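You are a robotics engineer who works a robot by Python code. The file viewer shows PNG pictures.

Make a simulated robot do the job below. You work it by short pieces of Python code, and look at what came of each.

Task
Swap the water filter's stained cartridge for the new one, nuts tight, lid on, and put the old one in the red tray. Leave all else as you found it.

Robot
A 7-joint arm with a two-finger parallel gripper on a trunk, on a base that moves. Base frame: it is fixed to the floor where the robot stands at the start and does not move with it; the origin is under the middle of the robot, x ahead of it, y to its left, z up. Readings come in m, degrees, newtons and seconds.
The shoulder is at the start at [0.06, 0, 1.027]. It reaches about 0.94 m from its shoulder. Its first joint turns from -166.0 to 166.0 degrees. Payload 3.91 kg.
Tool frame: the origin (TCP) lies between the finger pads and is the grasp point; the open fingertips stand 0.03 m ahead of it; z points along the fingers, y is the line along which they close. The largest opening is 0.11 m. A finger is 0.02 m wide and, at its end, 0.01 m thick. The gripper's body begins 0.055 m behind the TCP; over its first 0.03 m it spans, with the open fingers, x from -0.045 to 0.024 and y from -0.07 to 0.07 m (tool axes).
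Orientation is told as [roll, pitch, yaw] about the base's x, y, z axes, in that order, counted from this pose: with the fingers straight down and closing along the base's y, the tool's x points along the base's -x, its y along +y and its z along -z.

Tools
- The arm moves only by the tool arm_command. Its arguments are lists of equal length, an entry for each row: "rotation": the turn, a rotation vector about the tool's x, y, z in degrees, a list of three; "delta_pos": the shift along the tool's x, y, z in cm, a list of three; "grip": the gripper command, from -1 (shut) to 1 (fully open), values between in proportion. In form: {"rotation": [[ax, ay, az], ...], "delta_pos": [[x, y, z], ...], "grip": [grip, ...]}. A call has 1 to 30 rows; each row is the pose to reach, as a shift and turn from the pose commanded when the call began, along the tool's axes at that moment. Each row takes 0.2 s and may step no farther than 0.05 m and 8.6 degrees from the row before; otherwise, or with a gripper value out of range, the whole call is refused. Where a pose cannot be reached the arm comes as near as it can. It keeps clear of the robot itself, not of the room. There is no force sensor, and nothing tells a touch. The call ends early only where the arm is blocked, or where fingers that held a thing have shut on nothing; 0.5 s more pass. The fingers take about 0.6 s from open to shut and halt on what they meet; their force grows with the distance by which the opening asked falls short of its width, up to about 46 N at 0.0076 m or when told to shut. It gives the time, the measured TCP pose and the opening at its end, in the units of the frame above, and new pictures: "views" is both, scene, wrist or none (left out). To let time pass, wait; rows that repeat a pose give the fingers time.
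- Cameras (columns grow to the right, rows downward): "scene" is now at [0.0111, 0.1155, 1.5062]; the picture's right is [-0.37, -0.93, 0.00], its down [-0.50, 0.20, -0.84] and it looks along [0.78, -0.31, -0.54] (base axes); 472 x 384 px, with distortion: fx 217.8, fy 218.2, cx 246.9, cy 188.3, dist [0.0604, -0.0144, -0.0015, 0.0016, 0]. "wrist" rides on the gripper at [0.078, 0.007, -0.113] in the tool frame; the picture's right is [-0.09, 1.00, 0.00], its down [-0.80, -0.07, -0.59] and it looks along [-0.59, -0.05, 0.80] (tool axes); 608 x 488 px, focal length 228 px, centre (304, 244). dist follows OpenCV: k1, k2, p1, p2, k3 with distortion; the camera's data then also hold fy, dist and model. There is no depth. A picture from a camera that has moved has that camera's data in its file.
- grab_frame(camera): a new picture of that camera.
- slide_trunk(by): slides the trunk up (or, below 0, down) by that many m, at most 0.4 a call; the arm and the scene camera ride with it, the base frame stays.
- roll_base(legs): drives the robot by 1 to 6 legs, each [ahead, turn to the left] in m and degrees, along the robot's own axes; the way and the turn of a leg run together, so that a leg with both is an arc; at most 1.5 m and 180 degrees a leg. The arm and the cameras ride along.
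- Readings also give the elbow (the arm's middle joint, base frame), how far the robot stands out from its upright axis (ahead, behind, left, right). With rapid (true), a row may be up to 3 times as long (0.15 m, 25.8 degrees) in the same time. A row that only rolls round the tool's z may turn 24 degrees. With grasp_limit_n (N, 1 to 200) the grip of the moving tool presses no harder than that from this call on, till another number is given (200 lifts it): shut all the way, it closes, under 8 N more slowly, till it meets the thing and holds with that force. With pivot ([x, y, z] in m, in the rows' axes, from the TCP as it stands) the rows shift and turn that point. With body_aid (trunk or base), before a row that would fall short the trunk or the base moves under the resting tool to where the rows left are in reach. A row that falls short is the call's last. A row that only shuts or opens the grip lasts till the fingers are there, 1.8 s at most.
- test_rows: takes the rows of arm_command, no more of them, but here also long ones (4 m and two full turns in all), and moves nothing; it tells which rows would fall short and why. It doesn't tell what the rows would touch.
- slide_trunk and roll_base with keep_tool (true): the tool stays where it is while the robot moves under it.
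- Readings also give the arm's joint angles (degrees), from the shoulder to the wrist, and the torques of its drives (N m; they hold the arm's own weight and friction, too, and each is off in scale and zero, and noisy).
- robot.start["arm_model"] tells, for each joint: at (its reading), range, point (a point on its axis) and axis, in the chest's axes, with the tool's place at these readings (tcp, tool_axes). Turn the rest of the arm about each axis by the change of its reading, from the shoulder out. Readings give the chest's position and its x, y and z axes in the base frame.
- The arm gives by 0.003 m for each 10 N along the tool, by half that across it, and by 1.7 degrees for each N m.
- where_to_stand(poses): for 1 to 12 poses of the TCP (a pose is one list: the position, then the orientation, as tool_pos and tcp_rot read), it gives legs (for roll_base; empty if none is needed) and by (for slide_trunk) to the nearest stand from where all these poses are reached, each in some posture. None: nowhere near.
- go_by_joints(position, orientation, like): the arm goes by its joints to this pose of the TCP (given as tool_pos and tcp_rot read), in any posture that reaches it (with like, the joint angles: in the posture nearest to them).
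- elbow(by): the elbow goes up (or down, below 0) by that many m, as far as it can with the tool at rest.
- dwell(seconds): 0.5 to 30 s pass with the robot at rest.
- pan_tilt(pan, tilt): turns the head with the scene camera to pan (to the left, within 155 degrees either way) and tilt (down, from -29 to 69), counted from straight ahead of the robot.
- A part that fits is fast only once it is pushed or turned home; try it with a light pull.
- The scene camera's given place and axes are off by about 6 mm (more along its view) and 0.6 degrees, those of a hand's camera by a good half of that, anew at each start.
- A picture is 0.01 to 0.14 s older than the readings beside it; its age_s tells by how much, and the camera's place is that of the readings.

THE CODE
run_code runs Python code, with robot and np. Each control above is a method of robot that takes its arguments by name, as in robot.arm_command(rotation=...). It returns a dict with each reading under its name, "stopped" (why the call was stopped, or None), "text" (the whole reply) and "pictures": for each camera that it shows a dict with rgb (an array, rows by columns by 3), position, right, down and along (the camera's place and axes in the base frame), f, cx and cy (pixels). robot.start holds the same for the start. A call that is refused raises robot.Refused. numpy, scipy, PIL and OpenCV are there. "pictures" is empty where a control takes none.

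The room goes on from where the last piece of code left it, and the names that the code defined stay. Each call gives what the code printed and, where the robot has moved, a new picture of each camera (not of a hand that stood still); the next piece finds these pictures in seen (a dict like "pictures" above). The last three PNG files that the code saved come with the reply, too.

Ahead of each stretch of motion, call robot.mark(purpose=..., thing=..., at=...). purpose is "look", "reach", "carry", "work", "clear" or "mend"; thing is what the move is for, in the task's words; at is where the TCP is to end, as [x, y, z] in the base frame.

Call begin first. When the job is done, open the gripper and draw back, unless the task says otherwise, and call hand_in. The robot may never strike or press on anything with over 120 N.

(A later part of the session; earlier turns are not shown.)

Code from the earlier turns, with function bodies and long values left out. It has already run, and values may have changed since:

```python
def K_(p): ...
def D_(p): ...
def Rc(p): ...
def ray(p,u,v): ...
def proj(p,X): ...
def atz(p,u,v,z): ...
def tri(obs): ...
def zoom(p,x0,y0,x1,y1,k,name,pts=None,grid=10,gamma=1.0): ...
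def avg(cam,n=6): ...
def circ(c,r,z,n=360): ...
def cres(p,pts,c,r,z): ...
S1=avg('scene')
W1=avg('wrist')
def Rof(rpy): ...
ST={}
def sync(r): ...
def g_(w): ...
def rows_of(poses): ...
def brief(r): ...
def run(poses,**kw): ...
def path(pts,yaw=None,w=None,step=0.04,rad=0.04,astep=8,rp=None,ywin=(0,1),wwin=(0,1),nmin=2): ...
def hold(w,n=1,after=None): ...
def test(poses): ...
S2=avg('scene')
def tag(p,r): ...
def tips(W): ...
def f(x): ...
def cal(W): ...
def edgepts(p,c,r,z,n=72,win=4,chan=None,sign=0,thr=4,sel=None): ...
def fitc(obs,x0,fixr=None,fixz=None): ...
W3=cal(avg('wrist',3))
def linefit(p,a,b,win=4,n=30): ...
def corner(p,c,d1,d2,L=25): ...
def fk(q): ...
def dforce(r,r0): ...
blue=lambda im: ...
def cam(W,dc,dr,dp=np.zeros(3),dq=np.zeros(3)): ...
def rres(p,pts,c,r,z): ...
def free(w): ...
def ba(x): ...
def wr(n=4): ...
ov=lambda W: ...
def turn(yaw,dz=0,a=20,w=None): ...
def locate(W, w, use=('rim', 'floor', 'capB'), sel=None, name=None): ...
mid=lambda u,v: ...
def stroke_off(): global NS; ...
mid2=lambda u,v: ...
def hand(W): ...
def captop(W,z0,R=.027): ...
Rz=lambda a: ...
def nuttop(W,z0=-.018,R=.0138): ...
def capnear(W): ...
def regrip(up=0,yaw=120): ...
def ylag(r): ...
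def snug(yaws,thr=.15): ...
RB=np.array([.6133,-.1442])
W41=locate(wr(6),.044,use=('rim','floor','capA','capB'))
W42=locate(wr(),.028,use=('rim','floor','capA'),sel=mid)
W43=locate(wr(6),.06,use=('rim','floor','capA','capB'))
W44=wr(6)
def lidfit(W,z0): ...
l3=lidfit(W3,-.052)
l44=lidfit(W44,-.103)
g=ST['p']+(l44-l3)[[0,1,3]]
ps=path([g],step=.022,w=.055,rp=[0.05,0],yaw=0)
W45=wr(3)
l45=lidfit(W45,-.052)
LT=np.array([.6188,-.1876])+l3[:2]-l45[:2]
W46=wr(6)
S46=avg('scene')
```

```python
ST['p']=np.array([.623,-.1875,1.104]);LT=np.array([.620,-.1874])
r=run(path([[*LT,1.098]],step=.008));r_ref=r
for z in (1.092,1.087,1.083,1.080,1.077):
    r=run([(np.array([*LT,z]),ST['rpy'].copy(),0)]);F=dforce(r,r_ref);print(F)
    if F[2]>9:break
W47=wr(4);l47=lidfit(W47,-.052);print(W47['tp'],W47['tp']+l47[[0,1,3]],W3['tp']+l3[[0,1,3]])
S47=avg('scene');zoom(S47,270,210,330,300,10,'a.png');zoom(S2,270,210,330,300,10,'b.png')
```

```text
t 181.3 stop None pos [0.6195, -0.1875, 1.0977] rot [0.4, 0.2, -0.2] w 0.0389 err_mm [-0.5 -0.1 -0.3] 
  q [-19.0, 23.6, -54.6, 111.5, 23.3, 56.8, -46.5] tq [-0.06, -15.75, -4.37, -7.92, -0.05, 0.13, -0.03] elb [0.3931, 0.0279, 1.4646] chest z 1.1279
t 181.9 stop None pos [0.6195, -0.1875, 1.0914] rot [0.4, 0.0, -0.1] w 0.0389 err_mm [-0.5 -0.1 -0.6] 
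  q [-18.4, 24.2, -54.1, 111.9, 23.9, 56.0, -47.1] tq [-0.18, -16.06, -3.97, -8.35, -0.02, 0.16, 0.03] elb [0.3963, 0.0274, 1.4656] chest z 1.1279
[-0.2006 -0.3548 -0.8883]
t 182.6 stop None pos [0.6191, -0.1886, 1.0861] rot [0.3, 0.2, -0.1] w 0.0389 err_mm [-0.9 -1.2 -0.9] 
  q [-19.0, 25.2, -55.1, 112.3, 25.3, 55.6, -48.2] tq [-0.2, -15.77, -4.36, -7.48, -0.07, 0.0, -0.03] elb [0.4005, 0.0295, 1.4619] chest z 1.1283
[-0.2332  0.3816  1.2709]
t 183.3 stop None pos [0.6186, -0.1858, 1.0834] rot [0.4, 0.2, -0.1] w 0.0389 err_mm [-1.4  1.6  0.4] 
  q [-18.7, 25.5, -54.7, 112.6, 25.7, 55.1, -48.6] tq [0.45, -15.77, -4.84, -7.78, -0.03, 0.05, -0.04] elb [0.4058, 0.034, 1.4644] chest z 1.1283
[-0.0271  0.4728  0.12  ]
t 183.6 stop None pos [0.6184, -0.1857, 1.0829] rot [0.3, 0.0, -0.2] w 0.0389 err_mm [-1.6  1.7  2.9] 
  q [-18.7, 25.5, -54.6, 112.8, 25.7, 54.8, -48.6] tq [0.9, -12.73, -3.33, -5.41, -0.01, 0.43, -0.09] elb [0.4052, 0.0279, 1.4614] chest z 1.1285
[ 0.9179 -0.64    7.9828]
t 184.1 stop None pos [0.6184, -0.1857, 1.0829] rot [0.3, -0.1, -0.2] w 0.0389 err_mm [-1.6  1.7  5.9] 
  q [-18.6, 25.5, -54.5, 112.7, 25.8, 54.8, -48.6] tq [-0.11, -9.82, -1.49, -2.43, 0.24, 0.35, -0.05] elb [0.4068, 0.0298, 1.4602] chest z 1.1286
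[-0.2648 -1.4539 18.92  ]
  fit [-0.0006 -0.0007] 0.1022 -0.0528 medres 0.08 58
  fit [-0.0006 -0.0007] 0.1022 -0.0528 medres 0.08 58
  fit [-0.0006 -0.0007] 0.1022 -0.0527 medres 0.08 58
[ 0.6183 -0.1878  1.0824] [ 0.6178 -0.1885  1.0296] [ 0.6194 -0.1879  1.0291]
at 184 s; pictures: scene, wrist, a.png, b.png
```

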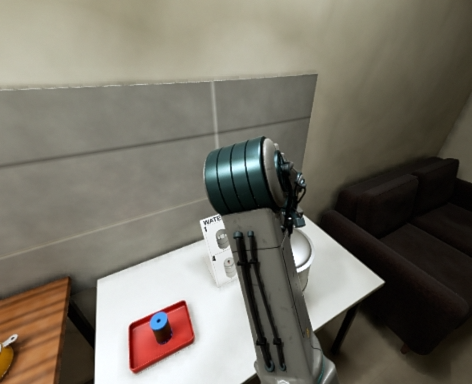

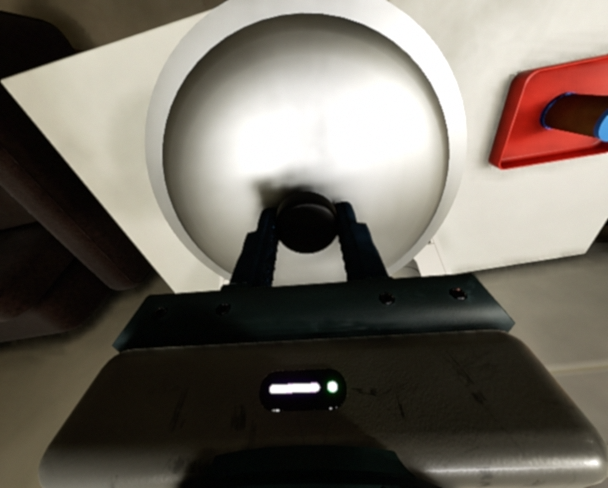

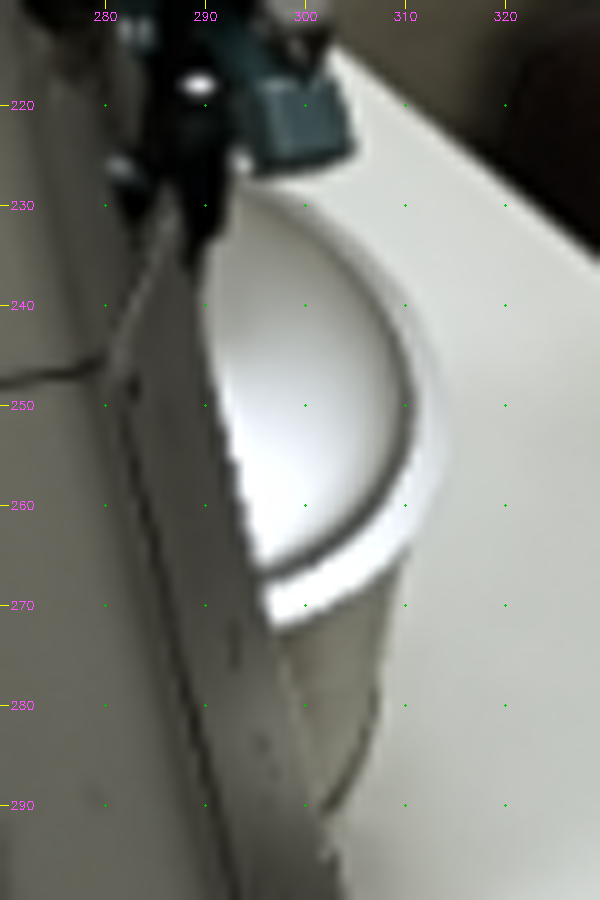

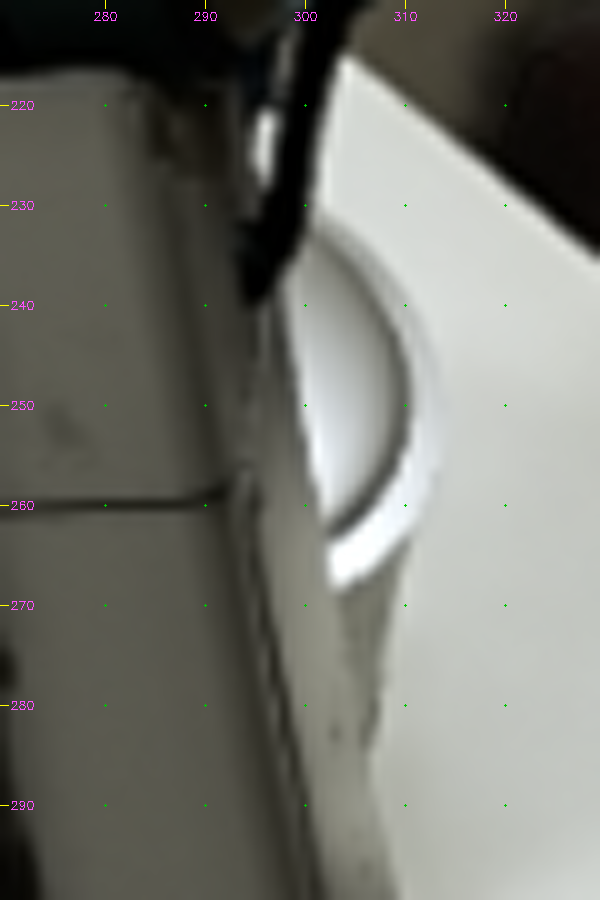

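```python
robot.mark(purpose='clear',thing='lid of the water filter',at=[.468,-.275,1.23])
p_=np.array([*LT,1.082]);r=run([(p_,ST['rpy'].copy(),0),(p_,ST['rpy'].copy(),.07)])
r=run(path([[*LT,1.17],[.468,-.275,1.231]],w=.11,step=.04,rad=.04,rp=[0,.1]))
W48=wr(6);S48=avg('scene')
zoom(np.concatenate([S1['rgb'][185:384,110:330],S48['rgb'][185:384,110:330]],1),0,0,440,199,3.5,'a.png',grid=0)
zoom(np.concatenate([W1['rgb'][110:290,270:450],W48['rgb'][110:290,270:450]],1),0,0,360,180,4,'b.png',grid=0)
```

```text
t 184.8 stop None pos [0.6178, -0.1854, 1.0811] rot [0.5, -0.1, -0.1] w 0.0696 err_mm [-2.2  2.  -0.9] 
  q [-18.8, 25.3, -54.5, 113.1, 25.7, 54.6, -48.5] tq [-0.01, -14.03, -3.98, -6.96, 0.04, -0.01, -0.06] elb [0.4022, 0.0304, 1.4605] chest z 1.1282
t 187.2 stop None pos [0.4672, -0.2762, 1.2297] rot [0.3, 0.0, 0.0] w 0.1088 err_mm [-0.8 -1.2 -1.3] 
  q [-23.3, -5.0, -68.0, 110.0, -4.6, 72.1, -43.2] tq [0.87, -3.35, 0.2, -8.47, 0.0, 0.13, -0.03] elb [0.2155, -0.0391, 1.5083] chest z 1.1278
at 187 s; pictures: scene, wrist, a.png, b.png
```

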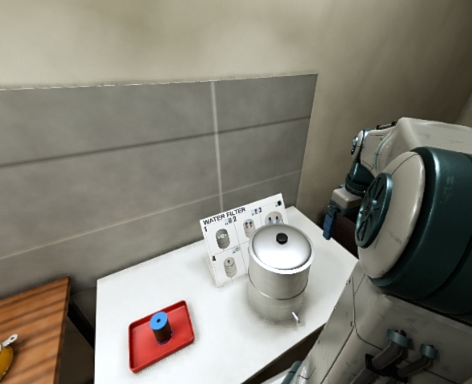

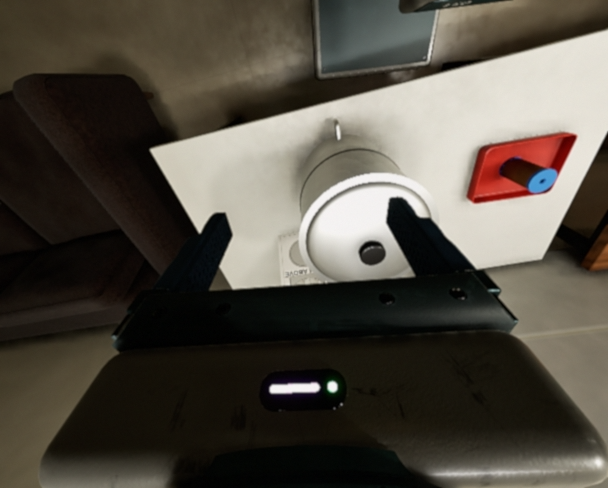

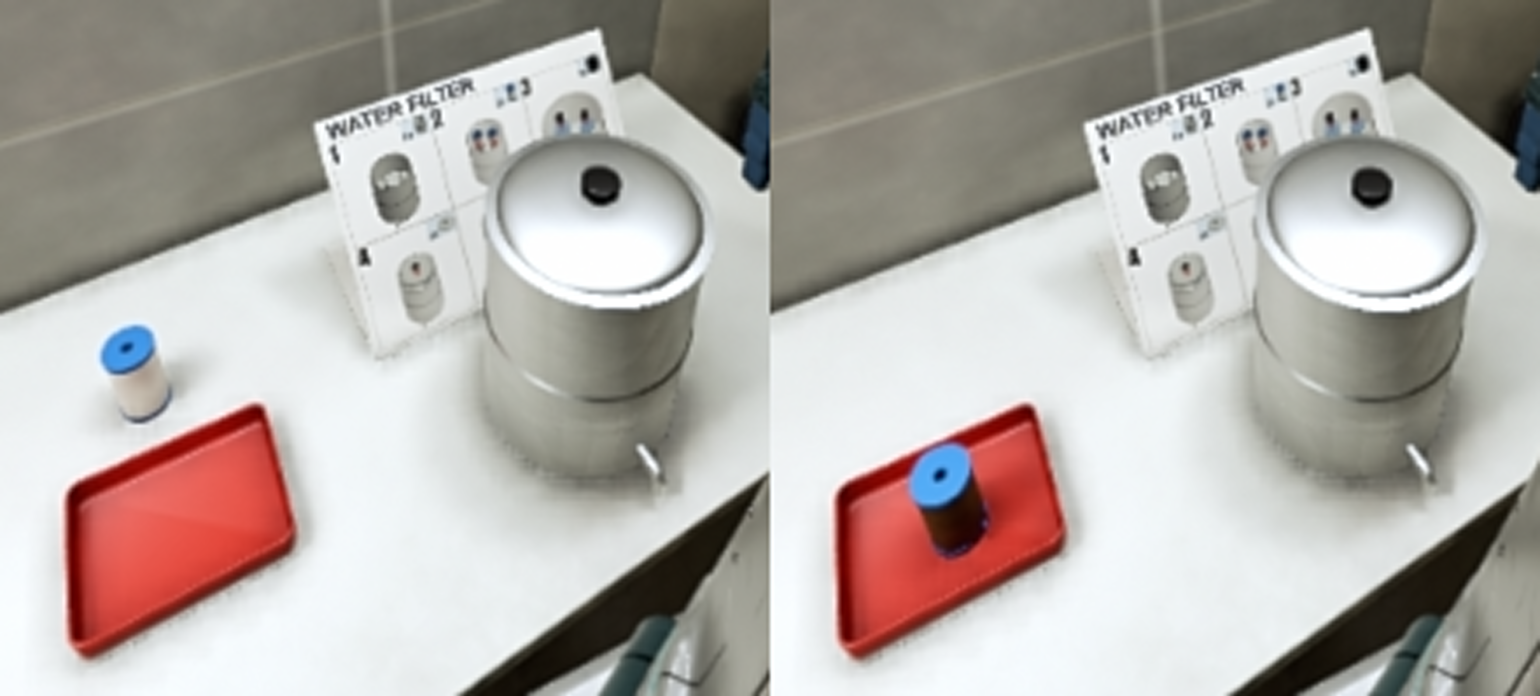

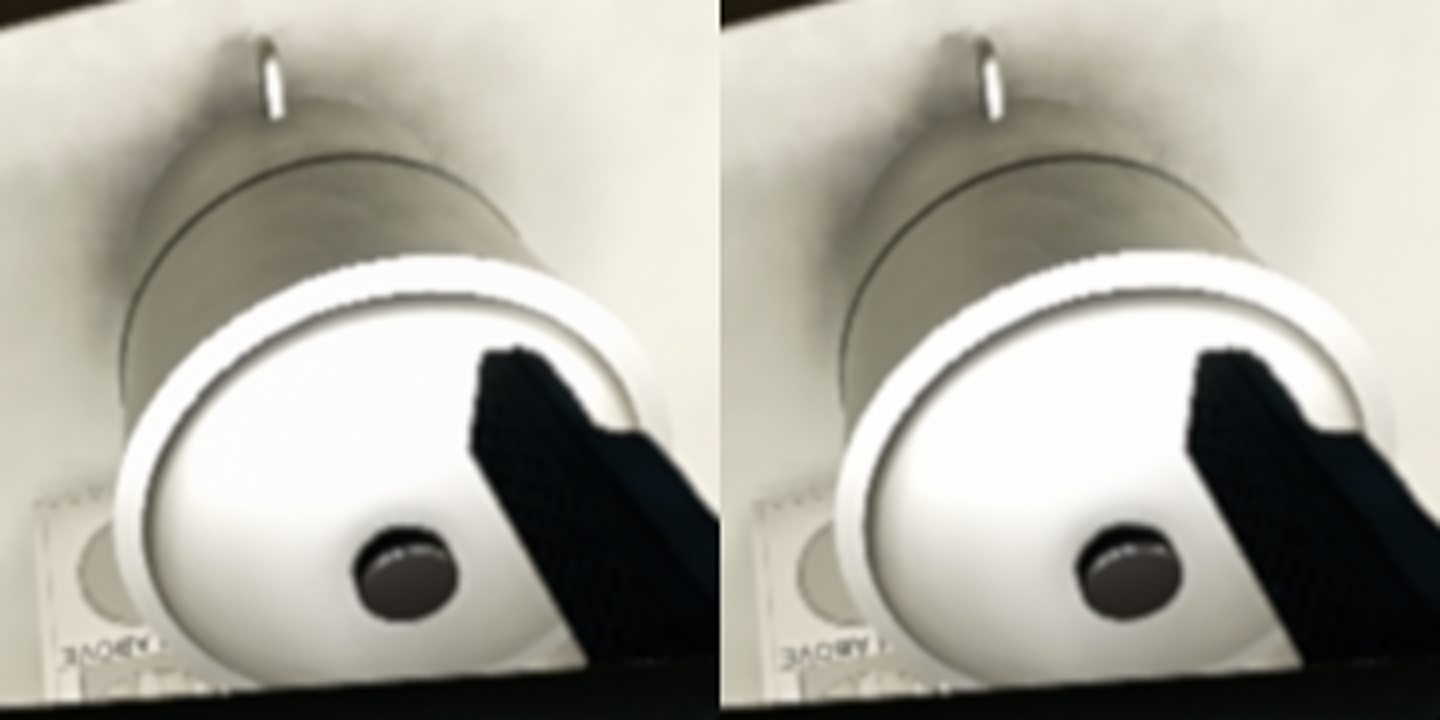

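Request:
hand_in()

```text
Handed in.
```

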